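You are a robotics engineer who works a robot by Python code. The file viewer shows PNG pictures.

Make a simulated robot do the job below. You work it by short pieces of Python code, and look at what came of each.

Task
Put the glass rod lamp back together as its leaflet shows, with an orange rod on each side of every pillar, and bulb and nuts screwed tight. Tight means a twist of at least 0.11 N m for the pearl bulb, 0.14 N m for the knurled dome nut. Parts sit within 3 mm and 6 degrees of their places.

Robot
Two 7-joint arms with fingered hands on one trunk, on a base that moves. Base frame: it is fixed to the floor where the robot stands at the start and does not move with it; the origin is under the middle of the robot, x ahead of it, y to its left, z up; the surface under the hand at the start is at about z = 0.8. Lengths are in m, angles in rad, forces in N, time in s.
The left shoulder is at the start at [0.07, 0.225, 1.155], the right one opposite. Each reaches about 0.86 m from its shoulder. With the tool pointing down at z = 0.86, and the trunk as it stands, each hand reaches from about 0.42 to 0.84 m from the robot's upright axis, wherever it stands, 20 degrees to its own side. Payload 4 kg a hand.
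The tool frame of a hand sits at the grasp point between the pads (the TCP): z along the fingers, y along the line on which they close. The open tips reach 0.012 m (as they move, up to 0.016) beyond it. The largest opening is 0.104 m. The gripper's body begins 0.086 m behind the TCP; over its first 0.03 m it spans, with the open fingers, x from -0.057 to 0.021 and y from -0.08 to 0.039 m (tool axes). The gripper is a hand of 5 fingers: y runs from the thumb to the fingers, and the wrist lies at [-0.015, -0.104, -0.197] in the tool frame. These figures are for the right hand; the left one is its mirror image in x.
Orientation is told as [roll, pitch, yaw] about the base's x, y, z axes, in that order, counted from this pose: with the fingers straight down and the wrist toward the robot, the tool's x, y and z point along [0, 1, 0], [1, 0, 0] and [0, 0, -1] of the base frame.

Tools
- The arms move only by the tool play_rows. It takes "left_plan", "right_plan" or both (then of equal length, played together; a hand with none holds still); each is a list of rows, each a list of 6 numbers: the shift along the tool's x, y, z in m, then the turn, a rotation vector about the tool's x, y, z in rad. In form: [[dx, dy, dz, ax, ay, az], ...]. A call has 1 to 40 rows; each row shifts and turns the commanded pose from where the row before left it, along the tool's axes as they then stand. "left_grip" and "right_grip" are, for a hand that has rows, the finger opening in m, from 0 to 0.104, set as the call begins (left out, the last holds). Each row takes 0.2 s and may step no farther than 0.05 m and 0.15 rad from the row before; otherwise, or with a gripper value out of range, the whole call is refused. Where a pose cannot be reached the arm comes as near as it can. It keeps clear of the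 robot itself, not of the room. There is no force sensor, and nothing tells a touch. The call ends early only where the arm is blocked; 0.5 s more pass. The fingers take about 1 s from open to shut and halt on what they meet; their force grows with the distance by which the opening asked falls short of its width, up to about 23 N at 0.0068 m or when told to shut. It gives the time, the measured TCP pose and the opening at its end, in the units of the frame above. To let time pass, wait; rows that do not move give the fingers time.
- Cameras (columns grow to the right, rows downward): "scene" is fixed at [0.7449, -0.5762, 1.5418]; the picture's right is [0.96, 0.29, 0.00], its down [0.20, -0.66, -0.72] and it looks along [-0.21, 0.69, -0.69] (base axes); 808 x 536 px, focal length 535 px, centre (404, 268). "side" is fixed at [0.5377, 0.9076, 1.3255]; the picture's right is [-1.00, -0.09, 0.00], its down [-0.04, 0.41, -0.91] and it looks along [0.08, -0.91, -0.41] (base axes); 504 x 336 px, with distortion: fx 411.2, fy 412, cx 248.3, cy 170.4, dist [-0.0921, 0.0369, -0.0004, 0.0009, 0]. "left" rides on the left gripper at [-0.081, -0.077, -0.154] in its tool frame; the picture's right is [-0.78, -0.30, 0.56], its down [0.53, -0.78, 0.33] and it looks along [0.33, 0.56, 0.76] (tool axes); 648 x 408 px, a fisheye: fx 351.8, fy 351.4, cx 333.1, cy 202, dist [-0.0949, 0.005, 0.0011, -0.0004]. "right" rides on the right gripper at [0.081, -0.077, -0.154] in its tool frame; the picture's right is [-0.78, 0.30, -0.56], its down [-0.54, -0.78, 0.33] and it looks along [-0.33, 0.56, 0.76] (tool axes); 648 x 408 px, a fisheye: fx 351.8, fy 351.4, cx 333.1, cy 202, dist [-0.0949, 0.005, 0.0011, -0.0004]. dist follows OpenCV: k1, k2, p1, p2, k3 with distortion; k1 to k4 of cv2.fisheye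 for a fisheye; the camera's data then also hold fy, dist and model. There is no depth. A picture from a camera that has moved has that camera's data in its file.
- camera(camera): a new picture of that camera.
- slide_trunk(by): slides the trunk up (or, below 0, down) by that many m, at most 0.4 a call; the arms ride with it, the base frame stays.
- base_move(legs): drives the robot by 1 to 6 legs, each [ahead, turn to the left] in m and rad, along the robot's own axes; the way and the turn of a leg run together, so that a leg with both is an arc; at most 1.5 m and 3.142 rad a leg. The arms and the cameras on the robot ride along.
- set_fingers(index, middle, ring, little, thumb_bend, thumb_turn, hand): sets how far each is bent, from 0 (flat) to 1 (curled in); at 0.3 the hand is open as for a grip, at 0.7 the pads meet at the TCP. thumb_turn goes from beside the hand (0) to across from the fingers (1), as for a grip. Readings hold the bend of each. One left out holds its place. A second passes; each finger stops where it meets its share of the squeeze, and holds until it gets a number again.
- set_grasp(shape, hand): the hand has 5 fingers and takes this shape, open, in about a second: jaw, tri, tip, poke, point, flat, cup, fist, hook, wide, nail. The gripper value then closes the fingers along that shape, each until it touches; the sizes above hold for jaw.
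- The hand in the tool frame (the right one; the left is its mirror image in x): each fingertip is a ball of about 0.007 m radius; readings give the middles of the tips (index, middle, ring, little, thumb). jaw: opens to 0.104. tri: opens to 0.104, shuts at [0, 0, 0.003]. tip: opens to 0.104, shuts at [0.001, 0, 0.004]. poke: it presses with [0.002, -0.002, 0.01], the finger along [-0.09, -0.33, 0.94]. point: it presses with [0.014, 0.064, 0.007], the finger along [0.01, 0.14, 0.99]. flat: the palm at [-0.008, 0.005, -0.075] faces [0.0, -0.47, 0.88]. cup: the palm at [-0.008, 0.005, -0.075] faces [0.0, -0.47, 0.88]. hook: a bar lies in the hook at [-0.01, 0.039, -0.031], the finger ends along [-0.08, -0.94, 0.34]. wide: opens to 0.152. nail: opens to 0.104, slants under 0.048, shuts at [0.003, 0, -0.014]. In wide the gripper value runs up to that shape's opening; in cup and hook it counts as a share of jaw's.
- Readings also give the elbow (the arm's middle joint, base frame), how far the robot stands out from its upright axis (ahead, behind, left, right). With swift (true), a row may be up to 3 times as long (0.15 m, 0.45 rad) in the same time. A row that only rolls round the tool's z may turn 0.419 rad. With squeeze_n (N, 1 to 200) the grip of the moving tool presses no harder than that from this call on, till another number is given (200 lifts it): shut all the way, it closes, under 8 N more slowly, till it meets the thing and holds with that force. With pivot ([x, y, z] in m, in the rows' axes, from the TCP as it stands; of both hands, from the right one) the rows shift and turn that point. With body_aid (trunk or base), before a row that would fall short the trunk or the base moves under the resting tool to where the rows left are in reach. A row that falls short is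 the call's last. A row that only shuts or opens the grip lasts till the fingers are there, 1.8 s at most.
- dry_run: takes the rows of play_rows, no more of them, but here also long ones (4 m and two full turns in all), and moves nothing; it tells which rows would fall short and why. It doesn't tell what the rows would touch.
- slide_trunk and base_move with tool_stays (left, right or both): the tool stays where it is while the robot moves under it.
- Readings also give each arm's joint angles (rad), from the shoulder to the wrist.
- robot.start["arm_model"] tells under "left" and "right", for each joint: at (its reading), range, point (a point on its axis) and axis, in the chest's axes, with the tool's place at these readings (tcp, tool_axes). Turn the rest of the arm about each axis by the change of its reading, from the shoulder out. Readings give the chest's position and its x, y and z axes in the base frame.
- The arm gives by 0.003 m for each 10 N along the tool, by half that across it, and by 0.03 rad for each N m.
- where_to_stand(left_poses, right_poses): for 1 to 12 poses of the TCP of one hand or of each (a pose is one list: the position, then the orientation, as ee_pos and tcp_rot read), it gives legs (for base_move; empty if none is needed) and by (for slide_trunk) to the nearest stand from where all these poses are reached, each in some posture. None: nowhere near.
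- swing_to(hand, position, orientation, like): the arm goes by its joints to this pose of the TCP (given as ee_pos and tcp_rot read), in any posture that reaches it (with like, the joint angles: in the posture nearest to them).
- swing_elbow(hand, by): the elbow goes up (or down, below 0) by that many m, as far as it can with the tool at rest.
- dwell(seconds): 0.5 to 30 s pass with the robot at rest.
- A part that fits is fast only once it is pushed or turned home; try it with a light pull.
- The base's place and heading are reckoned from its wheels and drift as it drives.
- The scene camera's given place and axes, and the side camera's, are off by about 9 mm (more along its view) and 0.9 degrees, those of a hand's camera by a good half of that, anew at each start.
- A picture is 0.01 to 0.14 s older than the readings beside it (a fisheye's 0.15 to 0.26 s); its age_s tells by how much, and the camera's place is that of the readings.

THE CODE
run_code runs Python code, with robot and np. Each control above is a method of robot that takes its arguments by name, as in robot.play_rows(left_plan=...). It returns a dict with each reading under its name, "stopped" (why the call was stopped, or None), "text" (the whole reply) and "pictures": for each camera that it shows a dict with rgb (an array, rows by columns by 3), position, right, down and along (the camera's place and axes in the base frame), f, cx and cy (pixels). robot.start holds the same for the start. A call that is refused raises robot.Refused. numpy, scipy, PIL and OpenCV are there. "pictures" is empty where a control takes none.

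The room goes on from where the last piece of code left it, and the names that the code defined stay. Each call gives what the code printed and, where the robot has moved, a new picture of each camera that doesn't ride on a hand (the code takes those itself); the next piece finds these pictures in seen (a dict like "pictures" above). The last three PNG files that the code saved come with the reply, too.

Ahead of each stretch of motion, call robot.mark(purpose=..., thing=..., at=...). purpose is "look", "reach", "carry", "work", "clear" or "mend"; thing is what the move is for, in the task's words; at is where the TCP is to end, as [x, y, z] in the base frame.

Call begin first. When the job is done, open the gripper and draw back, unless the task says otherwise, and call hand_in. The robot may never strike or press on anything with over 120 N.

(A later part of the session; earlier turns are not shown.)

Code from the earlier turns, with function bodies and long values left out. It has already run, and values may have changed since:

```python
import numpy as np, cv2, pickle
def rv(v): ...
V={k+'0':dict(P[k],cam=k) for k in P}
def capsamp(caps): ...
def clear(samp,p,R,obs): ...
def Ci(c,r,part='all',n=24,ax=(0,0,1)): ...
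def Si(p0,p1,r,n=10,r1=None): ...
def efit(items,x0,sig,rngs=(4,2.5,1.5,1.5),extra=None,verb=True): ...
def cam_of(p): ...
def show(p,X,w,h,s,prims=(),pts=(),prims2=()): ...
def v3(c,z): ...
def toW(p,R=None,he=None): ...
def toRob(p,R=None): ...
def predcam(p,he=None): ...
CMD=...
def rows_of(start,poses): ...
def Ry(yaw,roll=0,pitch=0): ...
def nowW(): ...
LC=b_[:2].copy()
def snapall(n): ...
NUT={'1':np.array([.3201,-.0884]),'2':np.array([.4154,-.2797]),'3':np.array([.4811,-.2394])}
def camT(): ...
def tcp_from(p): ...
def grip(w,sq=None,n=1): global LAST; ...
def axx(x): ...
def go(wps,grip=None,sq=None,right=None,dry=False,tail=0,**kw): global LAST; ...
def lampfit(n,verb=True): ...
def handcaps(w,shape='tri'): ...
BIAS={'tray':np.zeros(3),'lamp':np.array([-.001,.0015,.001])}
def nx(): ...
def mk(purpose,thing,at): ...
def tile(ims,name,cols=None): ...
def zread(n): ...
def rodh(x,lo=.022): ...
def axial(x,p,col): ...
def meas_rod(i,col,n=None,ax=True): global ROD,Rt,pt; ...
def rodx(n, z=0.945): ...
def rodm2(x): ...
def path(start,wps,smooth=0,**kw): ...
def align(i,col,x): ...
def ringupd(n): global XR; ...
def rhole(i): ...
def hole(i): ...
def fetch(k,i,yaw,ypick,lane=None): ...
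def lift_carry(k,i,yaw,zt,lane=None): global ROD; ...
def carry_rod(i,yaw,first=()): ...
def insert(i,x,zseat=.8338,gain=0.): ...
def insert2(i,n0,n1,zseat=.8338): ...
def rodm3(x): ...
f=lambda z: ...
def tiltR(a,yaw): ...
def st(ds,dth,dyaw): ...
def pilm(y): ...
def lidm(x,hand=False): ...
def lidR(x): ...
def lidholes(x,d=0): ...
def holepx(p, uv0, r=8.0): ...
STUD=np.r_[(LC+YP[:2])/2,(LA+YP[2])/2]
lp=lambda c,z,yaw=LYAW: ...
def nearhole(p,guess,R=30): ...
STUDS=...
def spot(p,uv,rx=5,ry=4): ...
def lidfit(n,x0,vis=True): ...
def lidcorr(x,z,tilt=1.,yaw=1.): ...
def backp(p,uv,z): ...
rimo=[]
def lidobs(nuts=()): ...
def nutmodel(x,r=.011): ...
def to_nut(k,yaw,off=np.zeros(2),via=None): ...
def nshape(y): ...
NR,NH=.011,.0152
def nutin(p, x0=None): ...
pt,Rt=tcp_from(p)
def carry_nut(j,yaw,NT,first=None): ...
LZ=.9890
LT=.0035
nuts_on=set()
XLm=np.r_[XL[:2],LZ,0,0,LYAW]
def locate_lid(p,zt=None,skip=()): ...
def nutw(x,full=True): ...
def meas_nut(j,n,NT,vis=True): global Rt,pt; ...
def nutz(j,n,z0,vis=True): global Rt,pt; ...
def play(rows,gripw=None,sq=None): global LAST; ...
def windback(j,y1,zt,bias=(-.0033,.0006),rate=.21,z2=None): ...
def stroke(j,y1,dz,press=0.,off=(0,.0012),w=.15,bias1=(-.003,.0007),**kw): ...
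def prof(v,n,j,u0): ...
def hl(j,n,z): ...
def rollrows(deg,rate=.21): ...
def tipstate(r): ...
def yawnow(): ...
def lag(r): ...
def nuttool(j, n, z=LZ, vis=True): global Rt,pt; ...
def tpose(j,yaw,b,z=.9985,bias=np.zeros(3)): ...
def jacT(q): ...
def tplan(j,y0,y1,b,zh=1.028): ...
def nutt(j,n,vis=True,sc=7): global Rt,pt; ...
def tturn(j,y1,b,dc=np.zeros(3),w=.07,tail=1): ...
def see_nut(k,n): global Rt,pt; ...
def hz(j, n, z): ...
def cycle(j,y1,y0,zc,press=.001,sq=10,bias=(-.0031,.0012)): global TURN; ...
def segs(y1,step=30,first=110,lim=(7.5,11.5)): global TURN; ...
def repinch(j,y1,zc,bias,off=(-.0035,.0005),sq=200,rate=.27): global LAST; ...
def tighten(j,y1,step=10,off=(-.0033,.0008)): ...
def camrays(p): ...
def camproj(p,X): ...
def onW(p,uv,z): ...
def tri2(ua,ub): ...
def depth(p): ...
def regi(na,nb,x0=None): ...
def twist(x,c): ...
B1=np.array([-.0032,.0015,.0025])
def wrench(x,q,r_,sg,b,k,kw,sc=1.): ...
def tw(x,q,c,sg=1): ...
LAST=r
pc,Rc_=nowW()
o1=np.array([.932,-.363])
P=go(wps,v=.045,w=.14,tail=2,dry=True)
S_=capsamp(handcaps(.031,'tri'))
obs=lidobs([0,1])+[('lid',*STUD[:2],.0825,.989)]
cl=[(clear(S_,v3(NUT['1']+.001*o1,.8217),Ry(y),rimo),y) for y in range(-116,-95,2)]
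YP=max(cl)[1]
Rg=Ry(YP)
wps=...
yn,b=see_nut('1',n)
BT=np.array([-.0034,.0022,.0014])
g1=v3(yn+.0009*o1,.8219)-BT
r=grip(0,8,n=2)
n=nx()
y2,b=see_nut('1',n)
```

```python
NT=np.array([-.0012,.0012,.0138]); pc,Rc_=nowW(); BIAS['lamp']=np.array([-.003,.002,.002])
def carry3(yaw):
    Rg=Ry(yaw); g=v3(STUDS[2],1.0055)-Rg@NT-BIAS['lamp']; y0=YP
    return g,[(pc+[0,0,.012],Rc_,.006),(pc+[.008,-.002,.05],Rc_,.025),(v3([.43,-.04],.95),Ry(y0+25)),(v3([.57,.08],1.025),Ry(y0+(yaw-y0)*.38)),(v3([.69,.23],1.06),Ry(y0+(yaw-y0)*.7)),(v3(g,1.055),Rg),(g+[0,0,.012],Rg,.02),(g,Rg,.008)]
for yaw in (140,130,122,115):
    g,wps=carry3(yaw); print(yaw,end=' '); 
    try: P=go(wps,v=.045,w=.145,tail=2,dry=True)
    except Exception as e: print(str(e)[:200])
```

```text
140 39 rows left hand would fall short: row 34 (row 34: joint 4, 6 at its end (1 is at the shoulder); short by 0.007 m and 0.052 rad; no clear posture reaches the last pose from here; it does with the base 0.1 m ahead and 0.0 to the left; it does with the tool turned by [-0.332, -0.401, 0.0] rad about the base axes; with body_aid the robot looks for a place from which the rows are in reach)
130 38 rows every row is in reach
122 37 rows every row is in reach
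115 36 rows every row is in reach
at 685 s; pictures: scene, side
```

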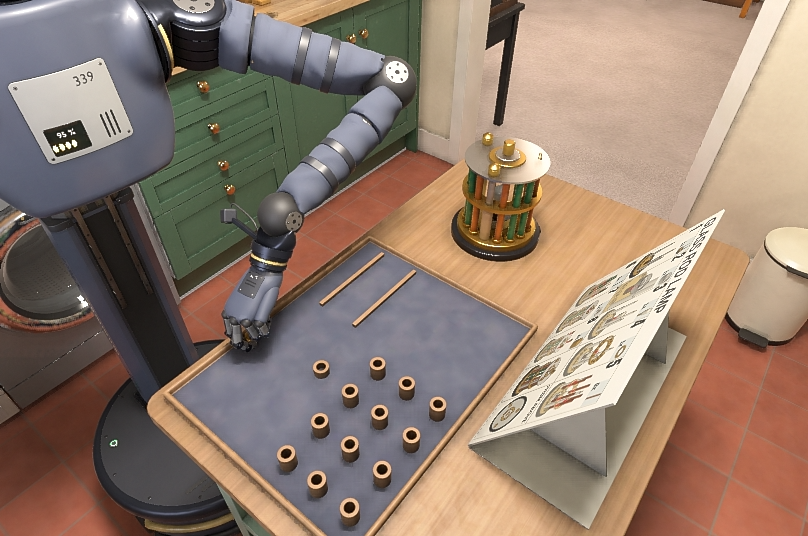

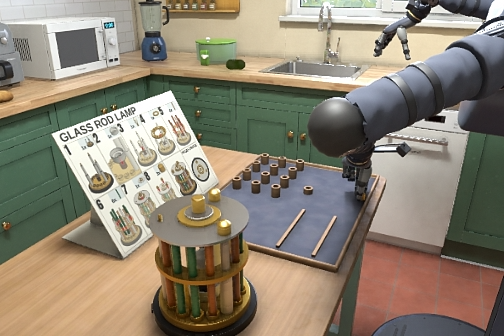

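```python
g,wps=carry3(125); mk('carry','knurled dome nut',g); go(wps,v=.045,w=.145,tail=3); n=nx(); snapall(n); x=meas_nut(2,n,NT); print(tipstate(LAST))
```

```text
t=692.6 stop=None left W=[0.7311 0.3576 1.0193] rpy=[ -0.2   0.  125. ] w=0.0146 err=[-2.2  0.6  2.   1.5 -2.5  0.2] q=[1.567, 0.878, -1.635, 0.567, 1.133, -1.96, 2.239]
  fit [(37, 0.18)]
  fit [(37, 0.14), (18, 0.26), (22, 0.31)]
hand nut-stud [2.1 0. ] zb 1.0057 tilt [-4.6  1.6] in tool [-2.5  0.5 13.6]
all nut-stud [ 2.6 -0.1] zb 1.0062 tilt [-5.5  2.1] in tool [-2.8  0.  13.1]
cam [ 0.6  1.  -0.   0.4 -0.6 -0. ] bias [-2.4  1.8  2. ]
[[-9.0, 14.1, 3.6], [8.8, 10.4, 3.7], [0.8, -14.8, 3.2]]
at 693 s; pictures: scene, side, h.png, l.png
```

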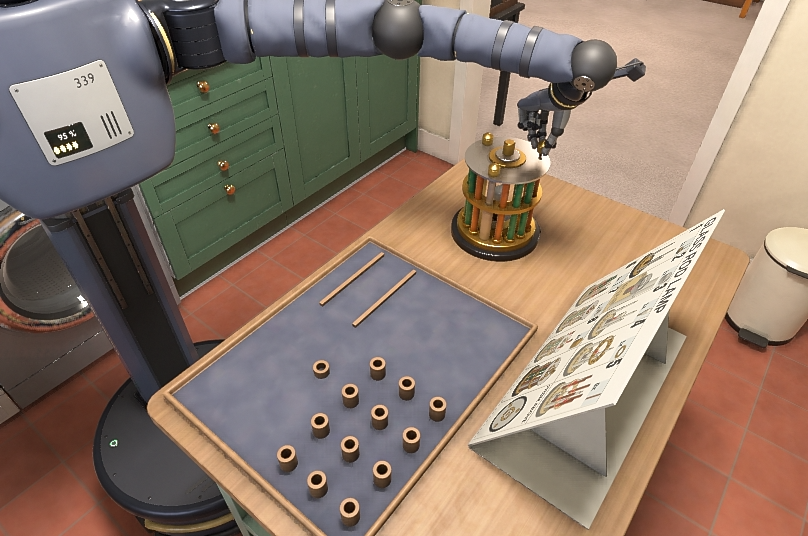

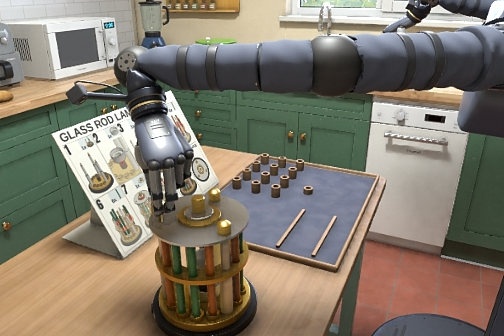

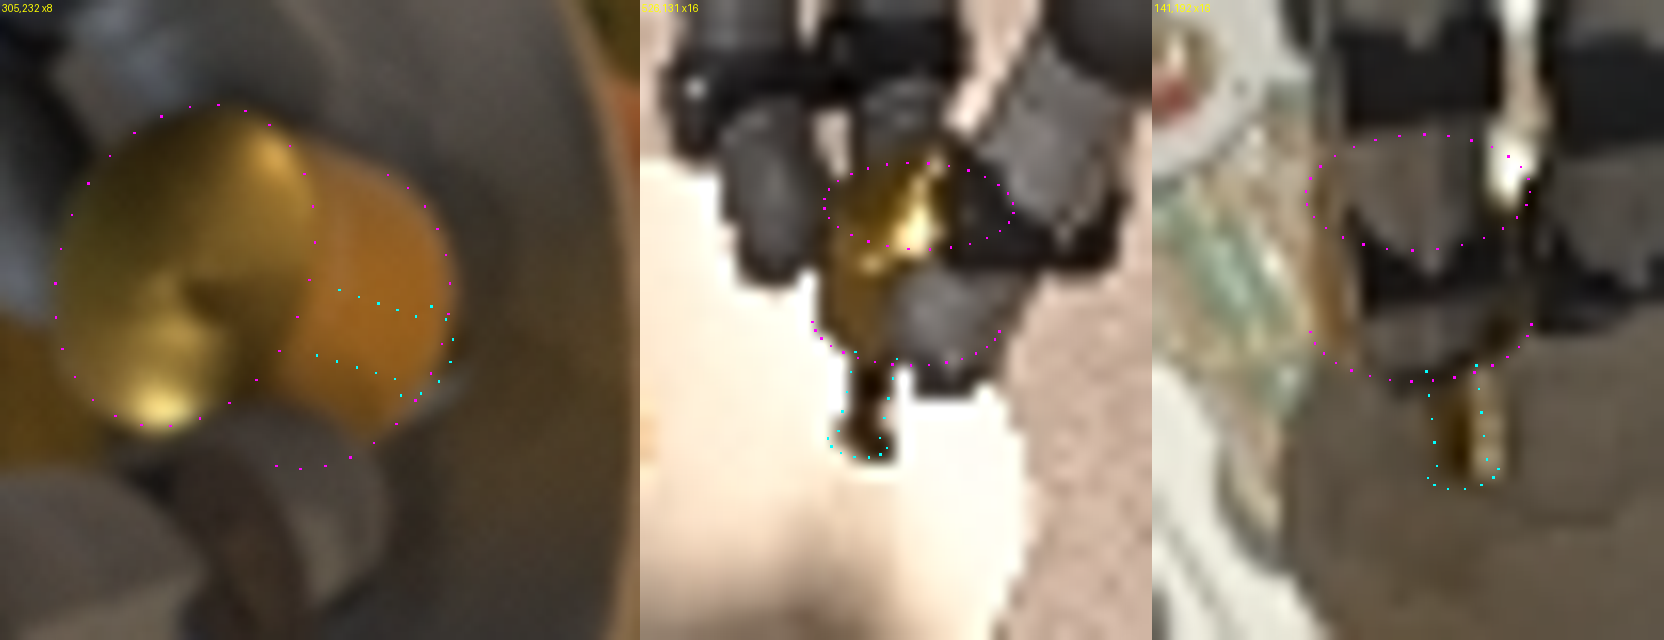

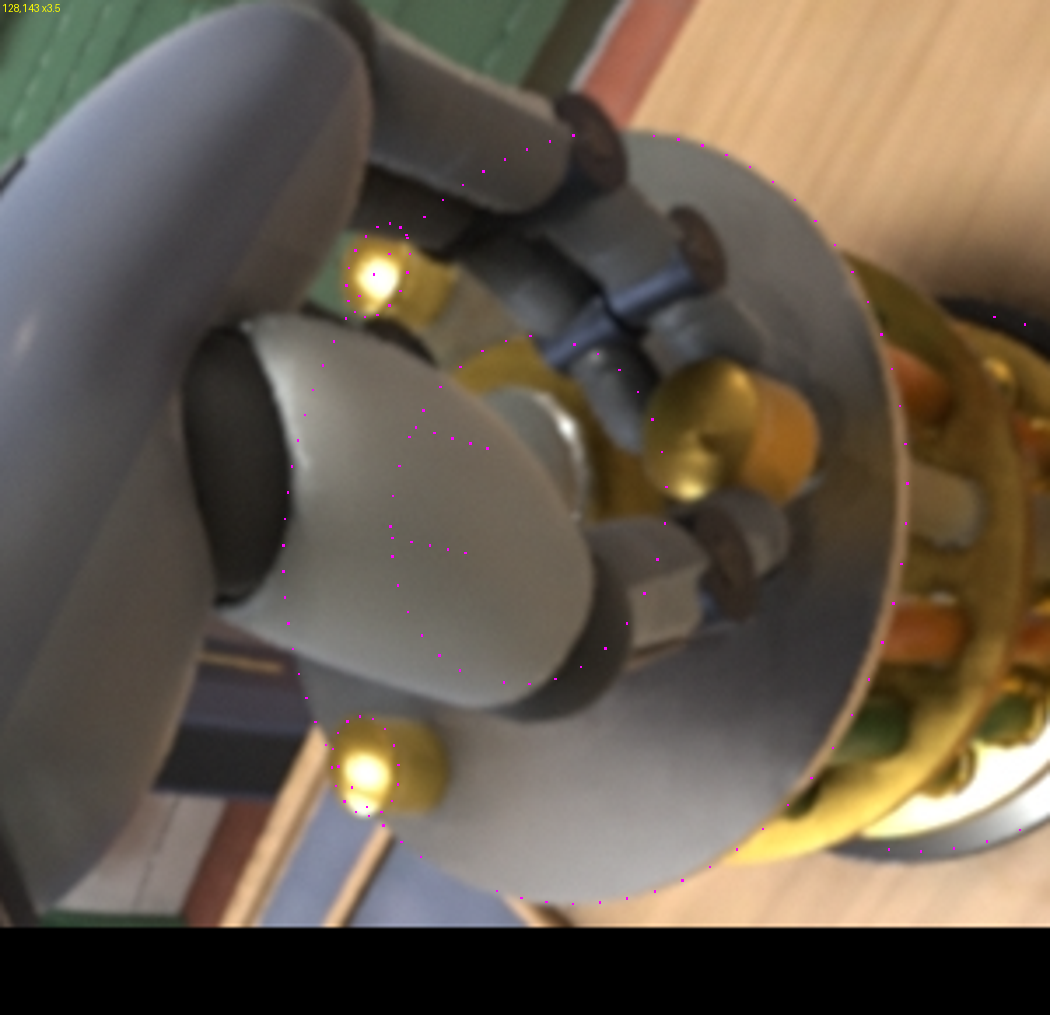

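```python
print(axx(np.array([0,0,0,.1,0.])))
def fit_nut(j,n,x0,zs=.0007):
    p=V['left'+n]; q=dict(p,mask=None)
    x,sd=efit([(q,lambda x:(*cam_of(q),nutw(x)),None)],x0,[.002,.002,zs,.15,.15],(3,2,1.5,1.2)); print('off',np.round(1000*(x[:2]-STUDS[j][:2]),1),'zb',round(x[2],4),'tilt',np.round(np.degrees(x[3:]),1),'sd',np.round(sd*1000,1)); return x
xs=fit_nut(2,n,np.r_[x[:2],1.0057,x[3:]])
for k in ('170','171'):
    pk,Rk=tcp_from(V['left'+k]); fit_nut(0,k,np.r_[pk+Rk@np.array([-.0009,-.0005,.0145]),0,0])
tile([show(dict(V['left'+n],mask=None),(340,268),70,70,11,nutw(xs)),show(dict(V['left171'],mask=None),(340,268),70,70,11)],'h.png')
```

```text
[0.0995 0.     0.995 ]
  fit [(37, 0.15)]
off [ 2.6 -0.1] zb 1.0061 tilt [-5.8  2.2] sd [ 0.4  0.2  0.5 10.6 11. ]
  fit [(35, 0.2)]
off [-0.3  2. ] zb 1.0063 tilt [-1.2  1.2] sd [ 0.4  0.2  0.5 13.5 13. ]
  fit [(36, 0.2)]
off [-1.1 -0.3] zb 1.0031 tilt [ 0.9 -0. ] sd [ 0.4  0.2  0.5 10.8 11.9]
at 693 s; pictures: h.png
```

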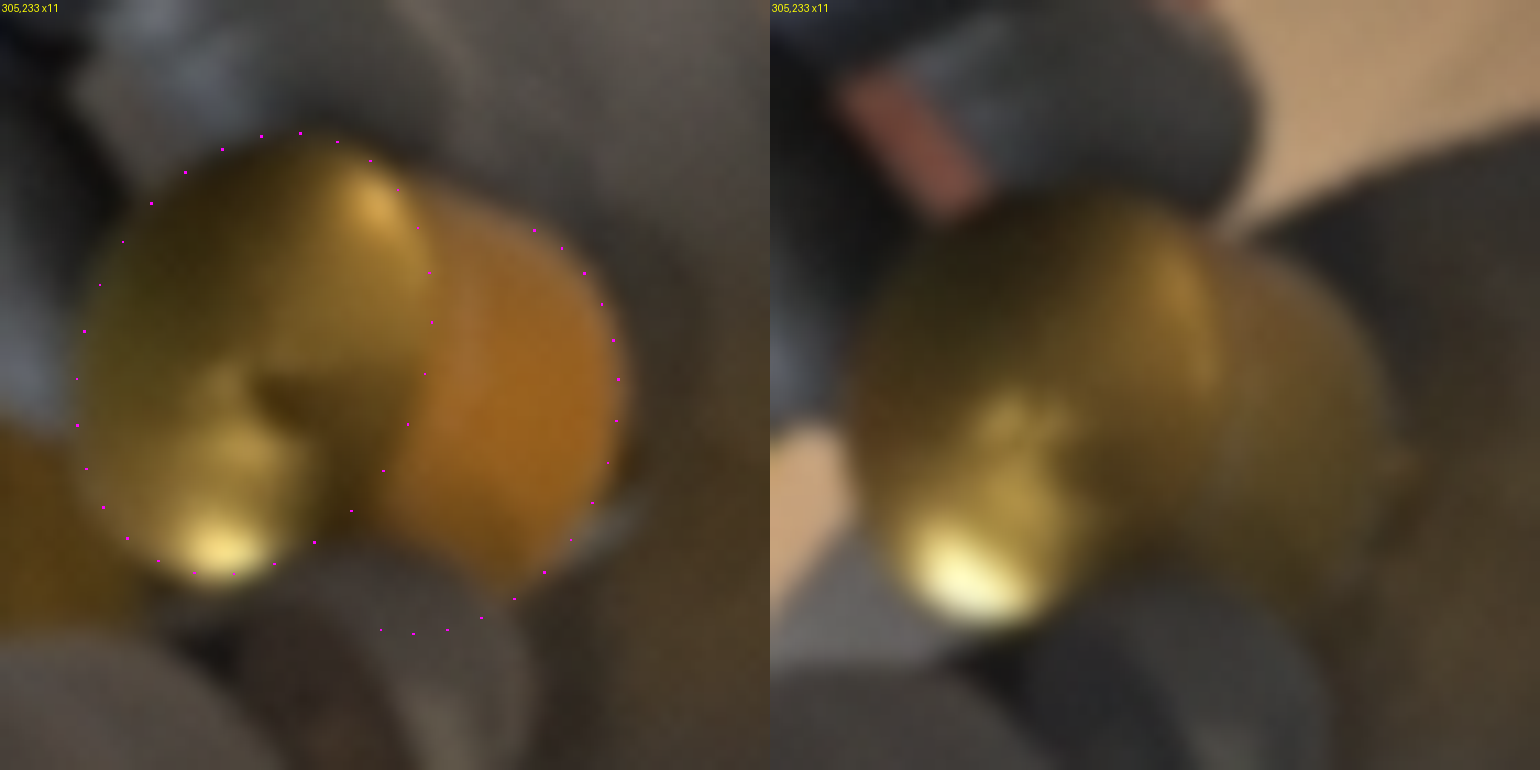

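```python
pc,Rc_=nowW(); bias=pt-pc; a=axx(np.r_[0,0,0,np.radians([-5.3,1.8])]); Rfix=rv(np.cross(a,[0,0,1.]))
nb=v3(STUDS[2][:2]+[.0023,-.0001],1.0059); NTc=(nb-pt)@Rc_; print(np.round(1000*NTc,1)); R3=Rfix@Rc_
def npose(dyaw,z,bias):
    R=rv([0,0,np.radians(dyaw)])@R3; return v3(STUDS[2],z)-R@NTc-bias,R
for dy in (0,-5,-10):
    print(dy,end=' '); go([npose(dy,1.0035,bias),npose(dy,.9925,bias)],v=.003,w=.04,dry=True)
```

```text
[-2.6  0.3 13.4]
0 8 rows every row is in reach
-5 8 rows every row is in reach
-10 10 rows every row is in reach
at 693 s; pictures: scene, side
```

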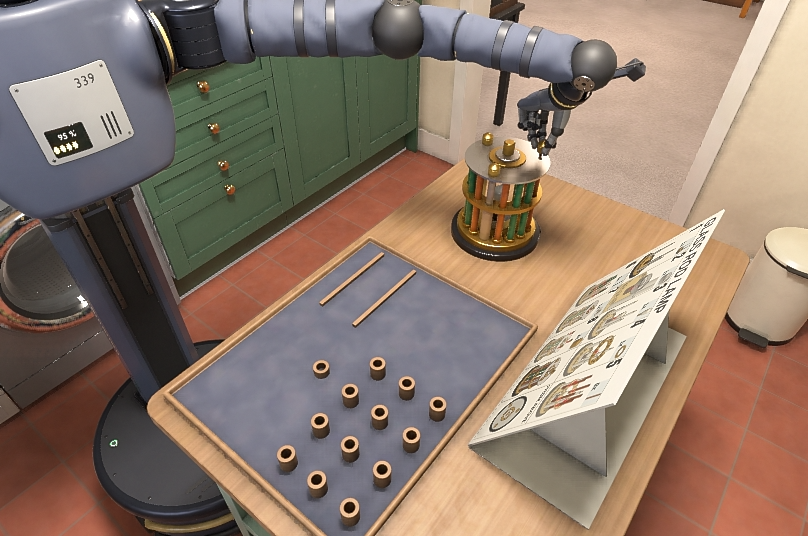

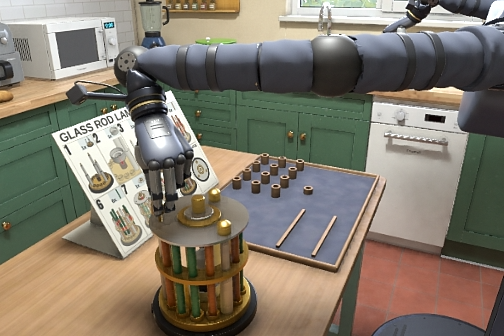

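```python
DY=-5; go([npose(DY,1.0038,bias)],v=.003,w=.045,tail=3); n=nx(); snapall(n); x=meas_nut(2,n,NTc); xs=fit_nut(2,n,x)
```

```text
t=694.1 stop=None left W=[0.7283 0.3577 1.0174] rpy=[  3.1  -4.4 120.1] w=0.0146 err=[-3.8  1.   2.1  0.4 -3.8  3.5] q=[1.555, 0.812, -1.676, 0.469, 1.091, -1.963, 2.094]
  fit [(36, 0.25)]
  fit [(36, 0.26), (23, 0.38), (21, 0.36)]
hand nut-stud [ 2.4 -0.7] zb 1.0039 tilt [0.1 0.4] in tool [-2.6  0.2 13.3]
all nut-stud [ 2.  -0.6] zb 1.0035 tilt [0.2 0.3] in tool [-2.4  0.5 13.7]
cam [ 1.3 -1.3 -0.3 -0.1 -1.   0.3] bias [-0.1  1.2  2. ]
  fit [(36, 0.24)]
off [ 2.2 -0.6] zb 1.0037 tilt [0.1 0.3] sd [ 0.5  0.2  0.5 10.2 12.2]
at 694 s; pictures: scene, side, h.png, l.png
```

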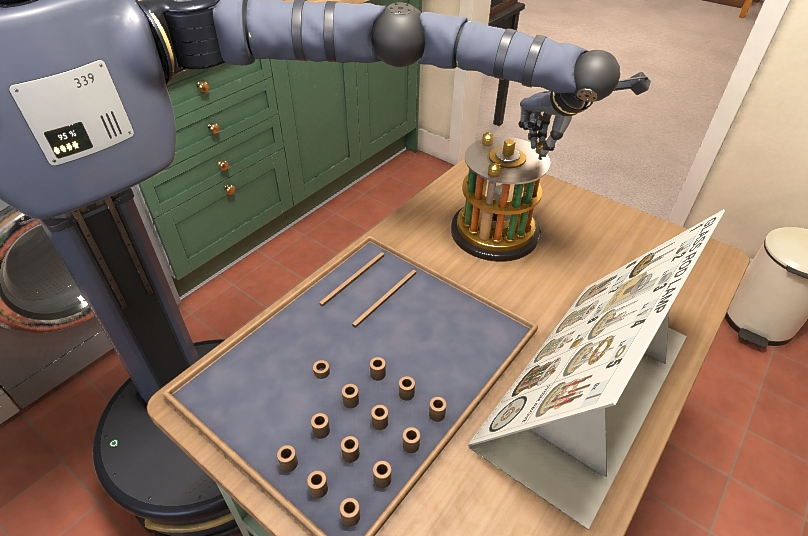

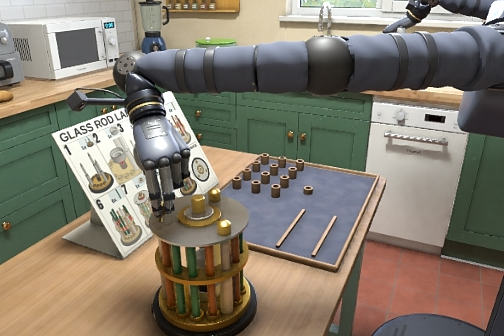

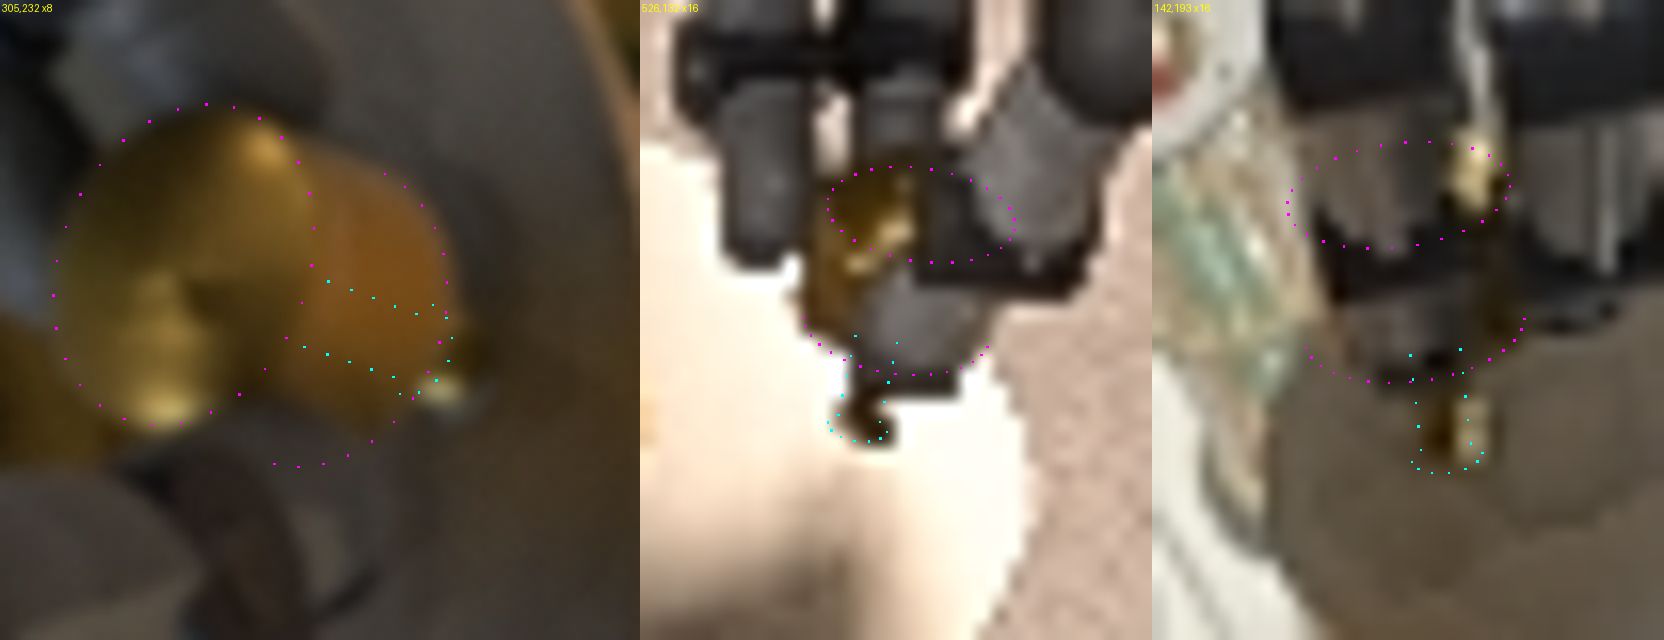

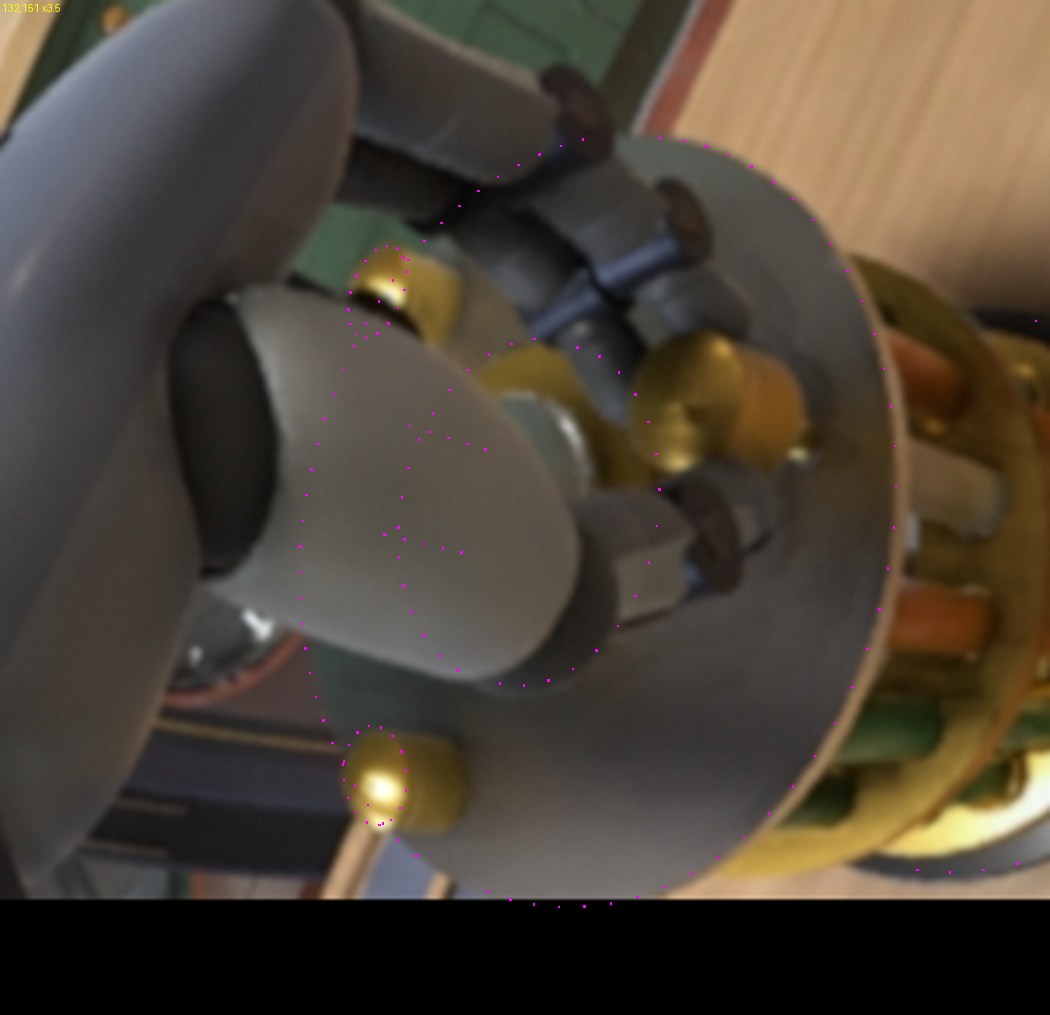

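```python
p=V['left'+n]; q=dict(p,mask=None); print(np.round(locate_lid(p,zread(n)+.0005,skip=(2,))*1000,1))
def stm(d): 
    s_=STUDS[2][:2]+d; return [Si(v3(s_,.9885),v3(s_,.996),.0025,5),Ci(v3(s_,LZ),.0025,'near',9)]
d=np.array([.0026,-.001])
im=V['left'+n]['rgb'].astype(np.float32); q2=dict(q,rgb=np.clip(255*(im/140)**.8,0,255).astype(np.uint8))
tile([show(q2,(355,277),32,32,22),show(q2,(355,277),32,32,22,nutw(xs),prims2=stm(d)+[Ci(v3(STUDS[2][:2]+d,LZ),.0036,'near',9)])],'h.png')
# the lid, located with tight shape priors
def locate_lid2(p,zt):
    c0,Rc=predcam(p); p['W']=(c0,Rc); c0=c0+[0,0,zt-tcp_from(p)[0][2]]; c=XLm[:3]
    pr=[Ci(c,.0825,'far',36),Ci(c-[0,0,LT],.0822,'near',36),Ci(v3(LC,.803)+[-.0004,-.0004,0],.0944,'near',24)]+[Ci(v3(STUDS[j],LZ),NR,'near',14) for j in nuts_on]
    fn=lambda x:(c0+x[:3],rv(x[3:6])@Rc,pr); x,sd=efit([(p,fn,None)],np.zeros(6),[.002,.002,.0005]+[.0015]*3,(7,5,3,2,1.5)); p['W']=fn(x)[:2]; p['lpr']=pr; return x
print(np.round(1000*locate_lid2(p,zread(n)+.0005),1)); pt,Rt=tcp_from(p); print('bias',np.round(1000*(pt-nowW()[0]),1),'nut-stud',np.round(1000*((pt+Rt@NTc)[:2]-STUDS[2][:2]),1))
show(dict(p,mask=None),(330,290),300,240,4,p['lpr'],prims2=stm(np.zeros(2))).save('l.png')
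tile([show(V[v+k],v3(STUDS[2],1.0),20,24,22,stm(np.zeros(2))) for k in (str(int(n)-2),n) for v in ('scene','side')],'a.png')
```

```text
[ 1.3 -1.3 -0.3 -0.1 -1.   0.3 -0.1  0.9  0.   0.   0.  -0.1]
  fit [(42, 0.48)]
[ 0.1 -1.4 -0.3 -1.3 -2.  -0.2]
bias [-1.1  0.9  1.8] nut-stud [ 1.4 -0.9]
at 694 s; pictures: h.png, l.png, a.png
```

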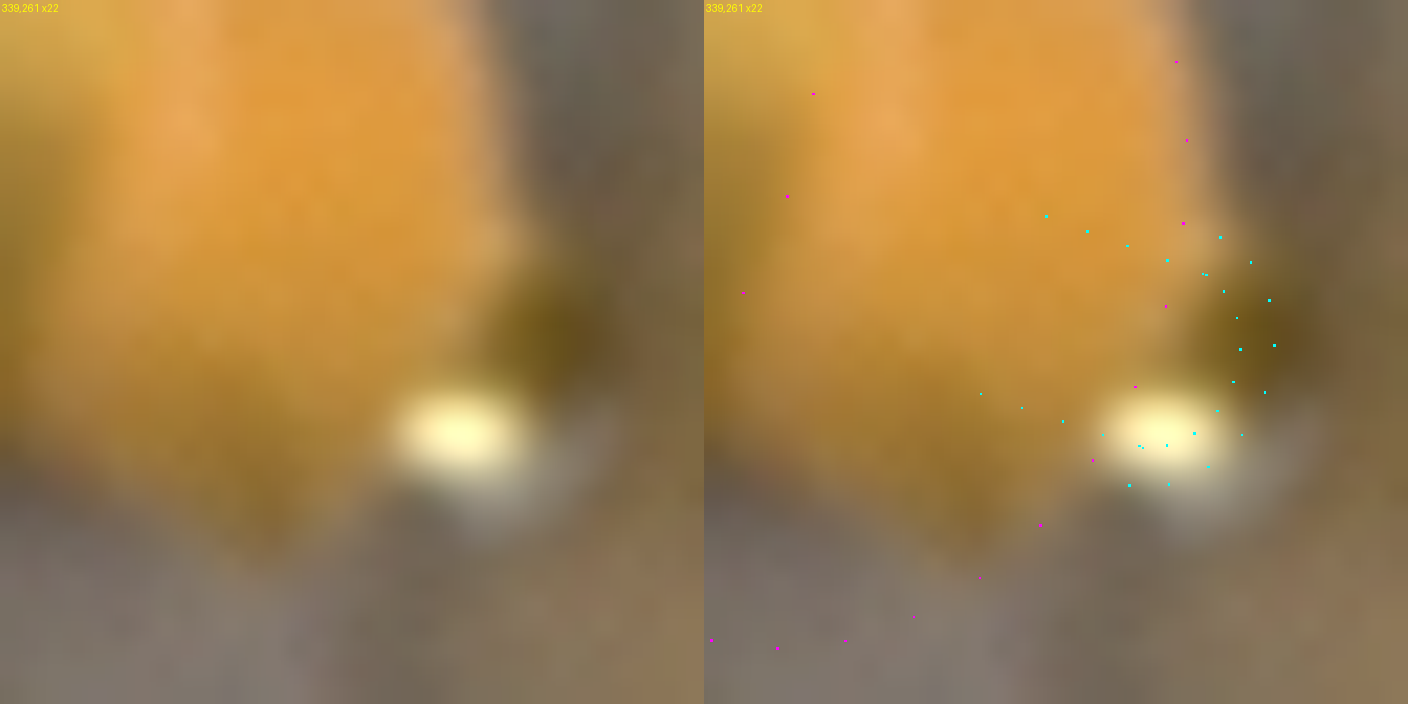

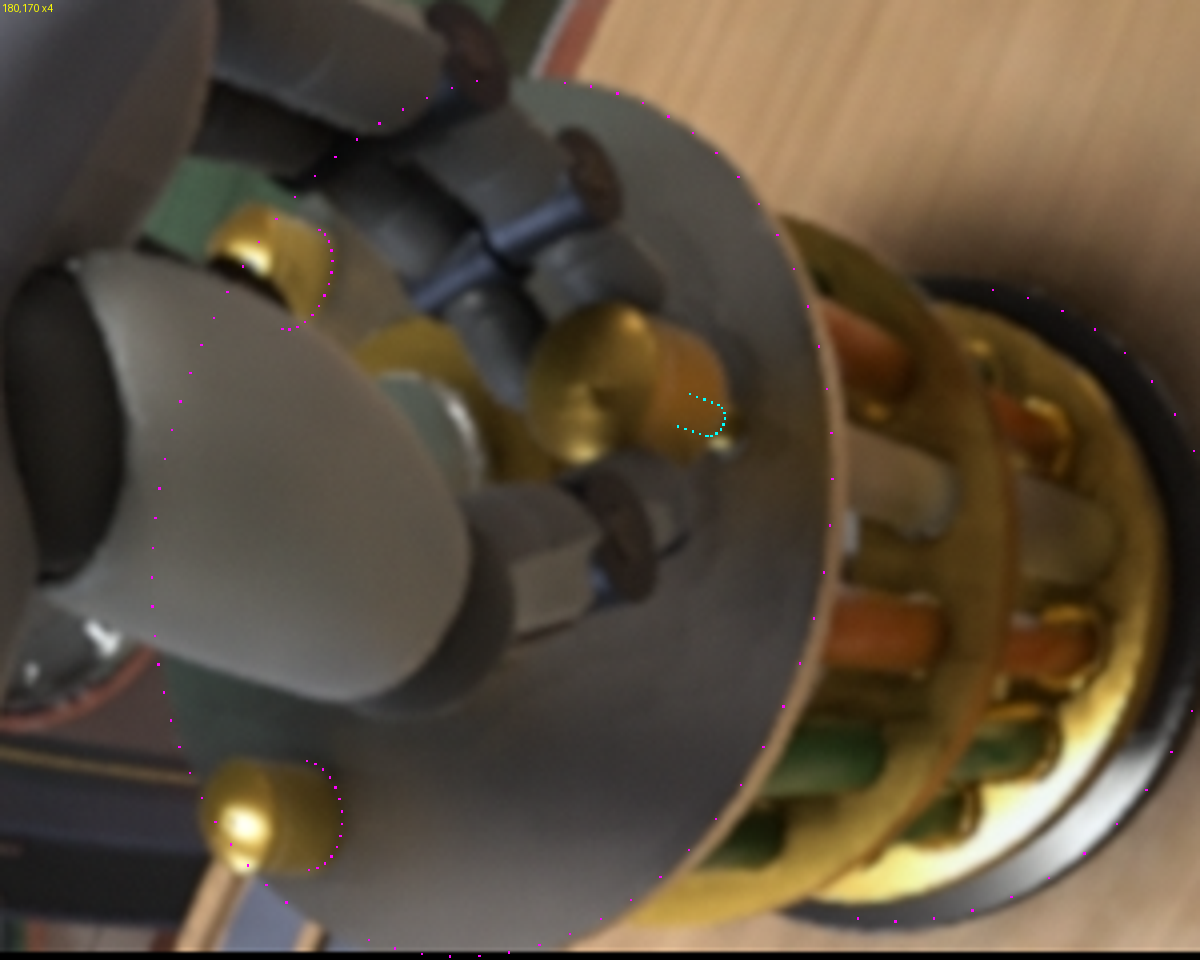

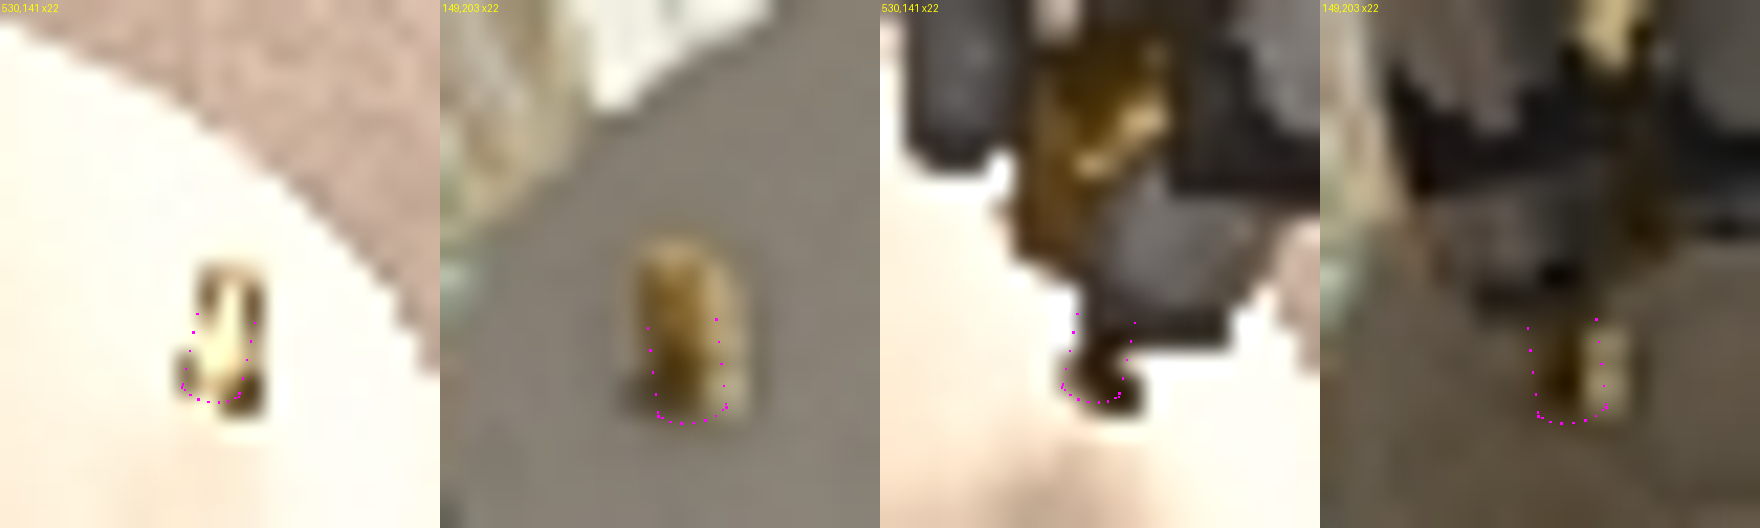

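```python
pc,Rc_=nowW(); pre=LAST
go([(pc+[.0003,-.0003,-.002],Rc_),(pc+[.0003,-.0003,-.0106],Rc_)],v=.0025,tail=3); n=nx(); snapall(n); x=meas_nut(2,n,NTc); xs=fit_nut(2,n,x); lampfit(n); print(tipstate(LAST))
```

```text
t=696.0 stop=None left W=[0.7291 0.3581 1.007 ] rpy=[  3.   -4.5 120.1] w=0.0127 err=[-3.3  1.7  2.3  1.8 -4.2  4.4] q=[1.531, 0.796, -1.667, 0.44, 1.093, -1.943, 2.093]
  fit [(38, 0.23)]
  fit [(37, 0.2), (20, 0.14), (21, 0.27)]
hand nut-stud [ 2.1 -0.2] zb 0.9932 tilt [-0.1  0.1] in tool [-2.7  0.9 13.3]
all nut-stud [ 1.7 -0.1] zb 0.9926 tilt [-0.  -0.1] in tool [-2.4  1.2 13.9]
cam [ 1.5  1.2 -0.4  0.1 -1.2 -0.1] bias [-0.4  1.3  1.8]
  fit [(37, 0.21)]
off [ 1.9 -0.1] zb 0.9929 tilt [ 0.  -0.2] sd [ 0.4  0.2  0.5 12.3 11.7]
lamp moved by [-0.5 -0.5] mm -0.58 deg
[[-9.7, 14.4, 4.1], [7.5, 12.2, 4.1], [-0.3, -14.3, 2.8]]
at 696 s; pictures: scene, side, h.png, l.png
```

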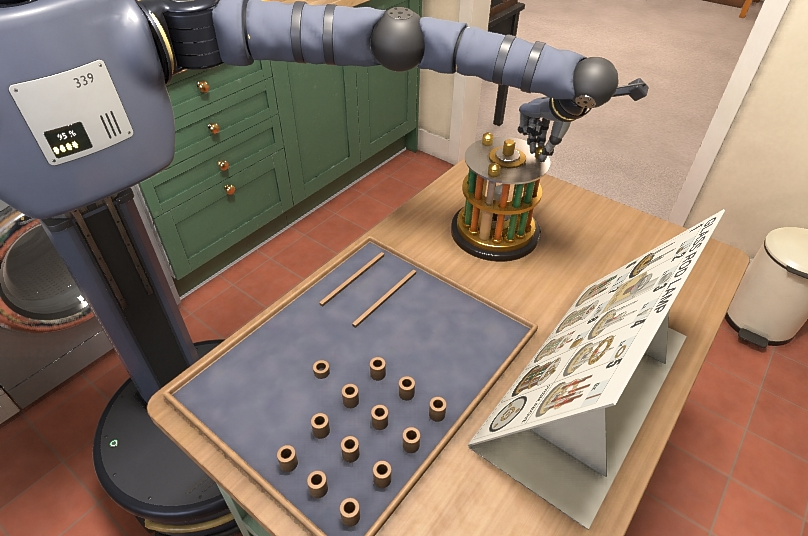

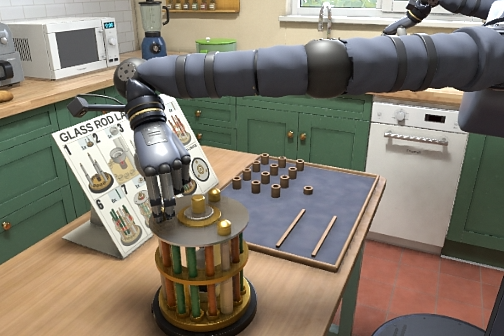

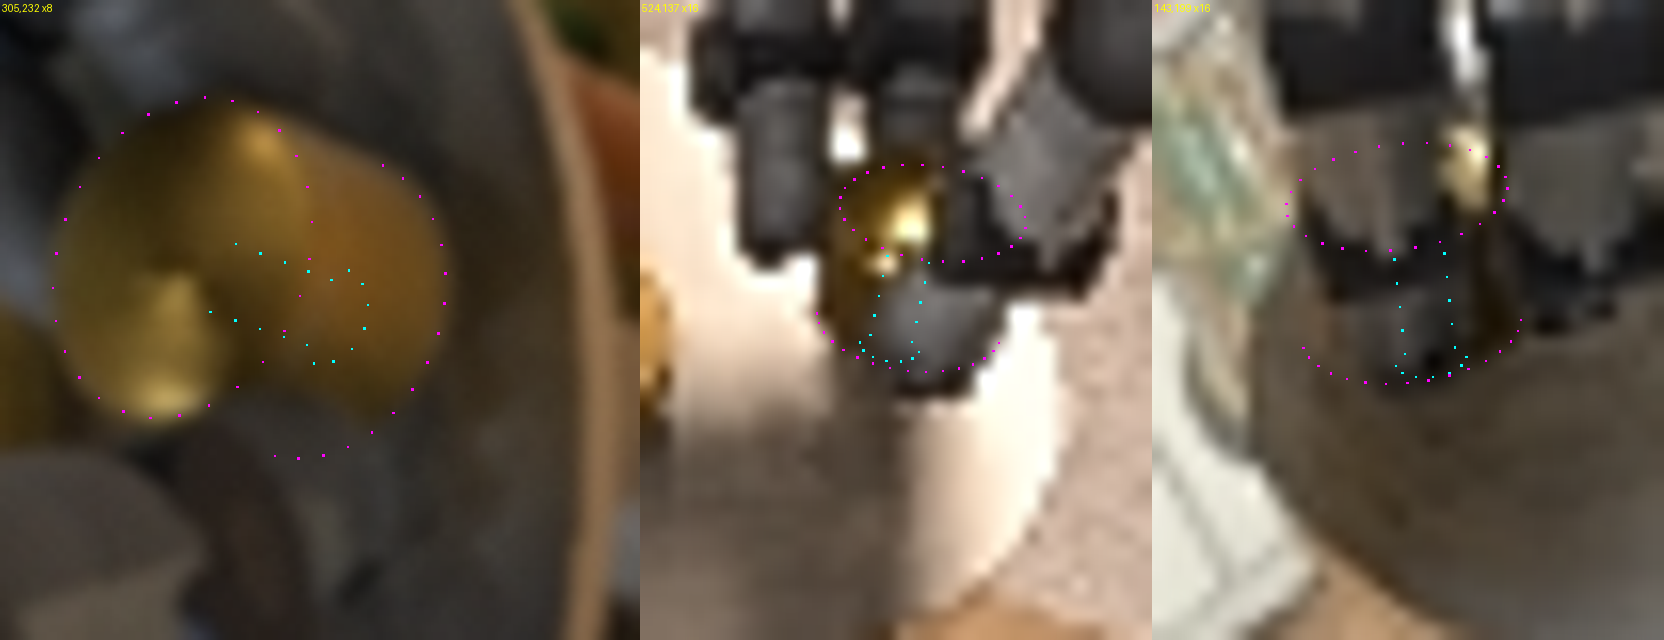

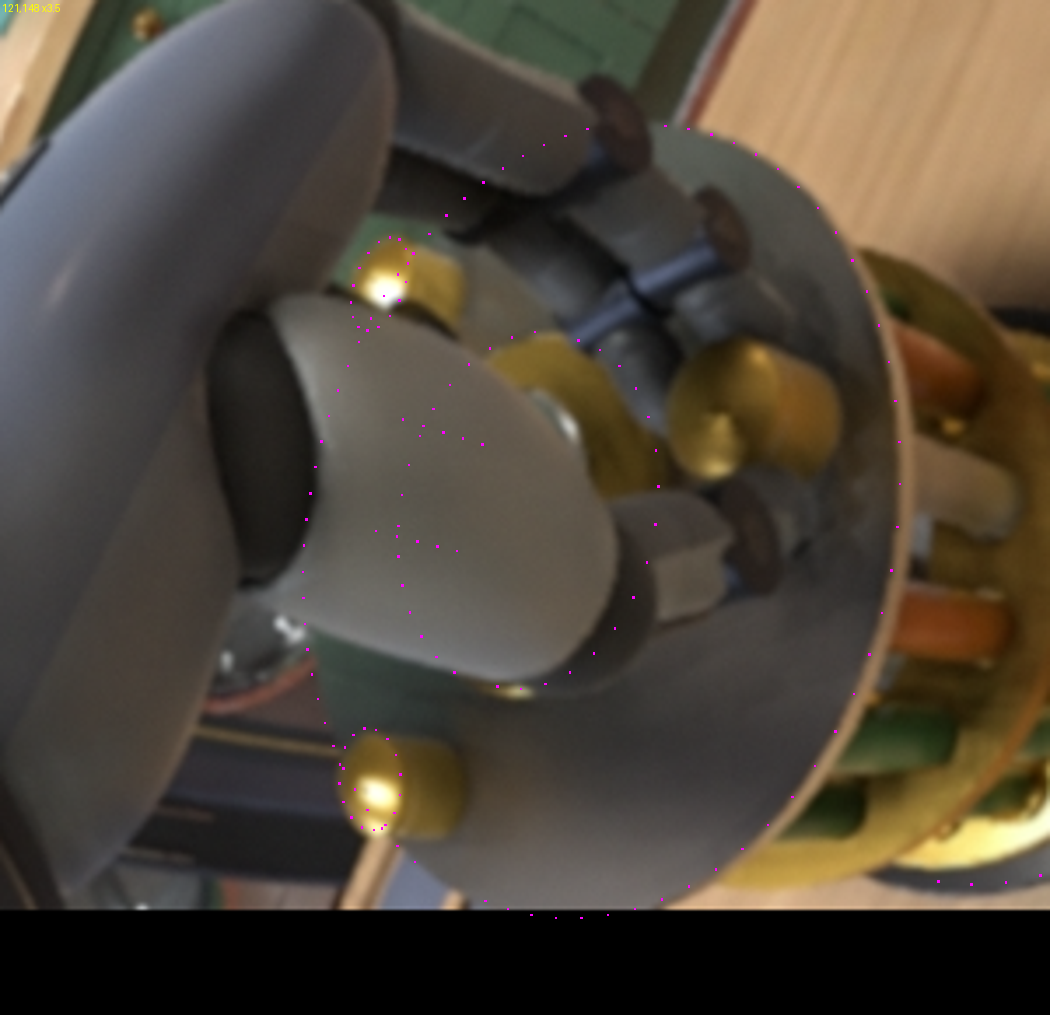

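```python
pc,Rc_=nowW(); NTc=np.array([-.0025,.0009,.0135]); cn=pc+Rc_@NTc
def cone(deg):
    m=int(np.ceil(abs(deg)/10)); wp=[]
    for k in range(1,m+1):
        R=rv([0,0,np.radians(deg*k/m)])@Rc_; wp.append((cn-R@NTc-[0,0,.0012*min(1,k/2)+.0006*k/m],R))
    return wp
for deg in (-250,-235,-220,-205,-190):
    P=path(CMD['left'],[toRob(*q) for q in cone(deg)],w=.14); t=robot.dry_run(left_plan=rows_of(CMD['left'],P))['text']; print(deg,len(P),t[:130].replace('\n',' '))
    if t.startswith('every'): break
deg+=6; S_=capsamp(handcaps(.018,'tri')); print(min(clear(S_,q[0]+bias,q[1],lidobs([0,1])) for q in cone(deg)))
mk('work','knurled dome nut',v3(STUDS[2],1.004)); r=go(cone(deg),w=.14,sq=10); TURN=-deg; print(lag(r),tipstate(r),yawnow()); n=nx(); snapall(n); lampfit(n); c=nuttool(2,n,z=.9925)
```

```text
-250 33 left hand would fall short: row 27, 28, 29, 30, 31, 32, 33 (row 27: the arm is stretched; short by 0.0 m and 0.07 rad; no clear po
-235 31 left hand would fall short: row 27, 28, 29, 30, 31 (row 27: the arm is stretched; short by 0.002 m and 0.07 rad; no clear posture 
-220 29 left hand would fall short: row 27, 28, 29 (row 27: the arm is stretched; short by 0.001 m and 0.087 rad; no clear posture reaches
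-205 27 every row is in reach left fingertips at the last pose, as now bent (base frame): [[0.731, 0.339, 0.997], [0.747, 0.343, 0.997], [
(0.004, 't3', 'brass')
t=701.6 stop=None left W=[0.7341 0.3616 1.006 ] rpy=[  3.8  -4.8 -79. ] w=0.0128 err=[ -0.1   0.3   3.1  -4.  -10.3   3.7] q=[1.515, 1.166, -1.721, 0.419, 2.482, -1.508, -1.756]
(np.float64(0.6), np.float64(16.8)) [[-8.0, 15.6, 4.0], [8.2, 10.7, 3.4], [-0.2, -15.1, 2.2]] -79.12942680614195
lamp moved by [-0.5 -0.5] mm -0.57 deg
nut off stud [ 0.9 -2. ] axis in tool [-1.9  1.5  3.3] bias [-1.5 -0.5  2.9] tips [[-8.0, 15.6, 4.0], [8.2, 10.7, 3.4], [-0.2, -15.1, 2.2]] ang [-23.  48. 174.] dist [15.4 13.6 16.7] yaw -78.88 -79.13
at 702 s; pictures: scene, side, h.png
```

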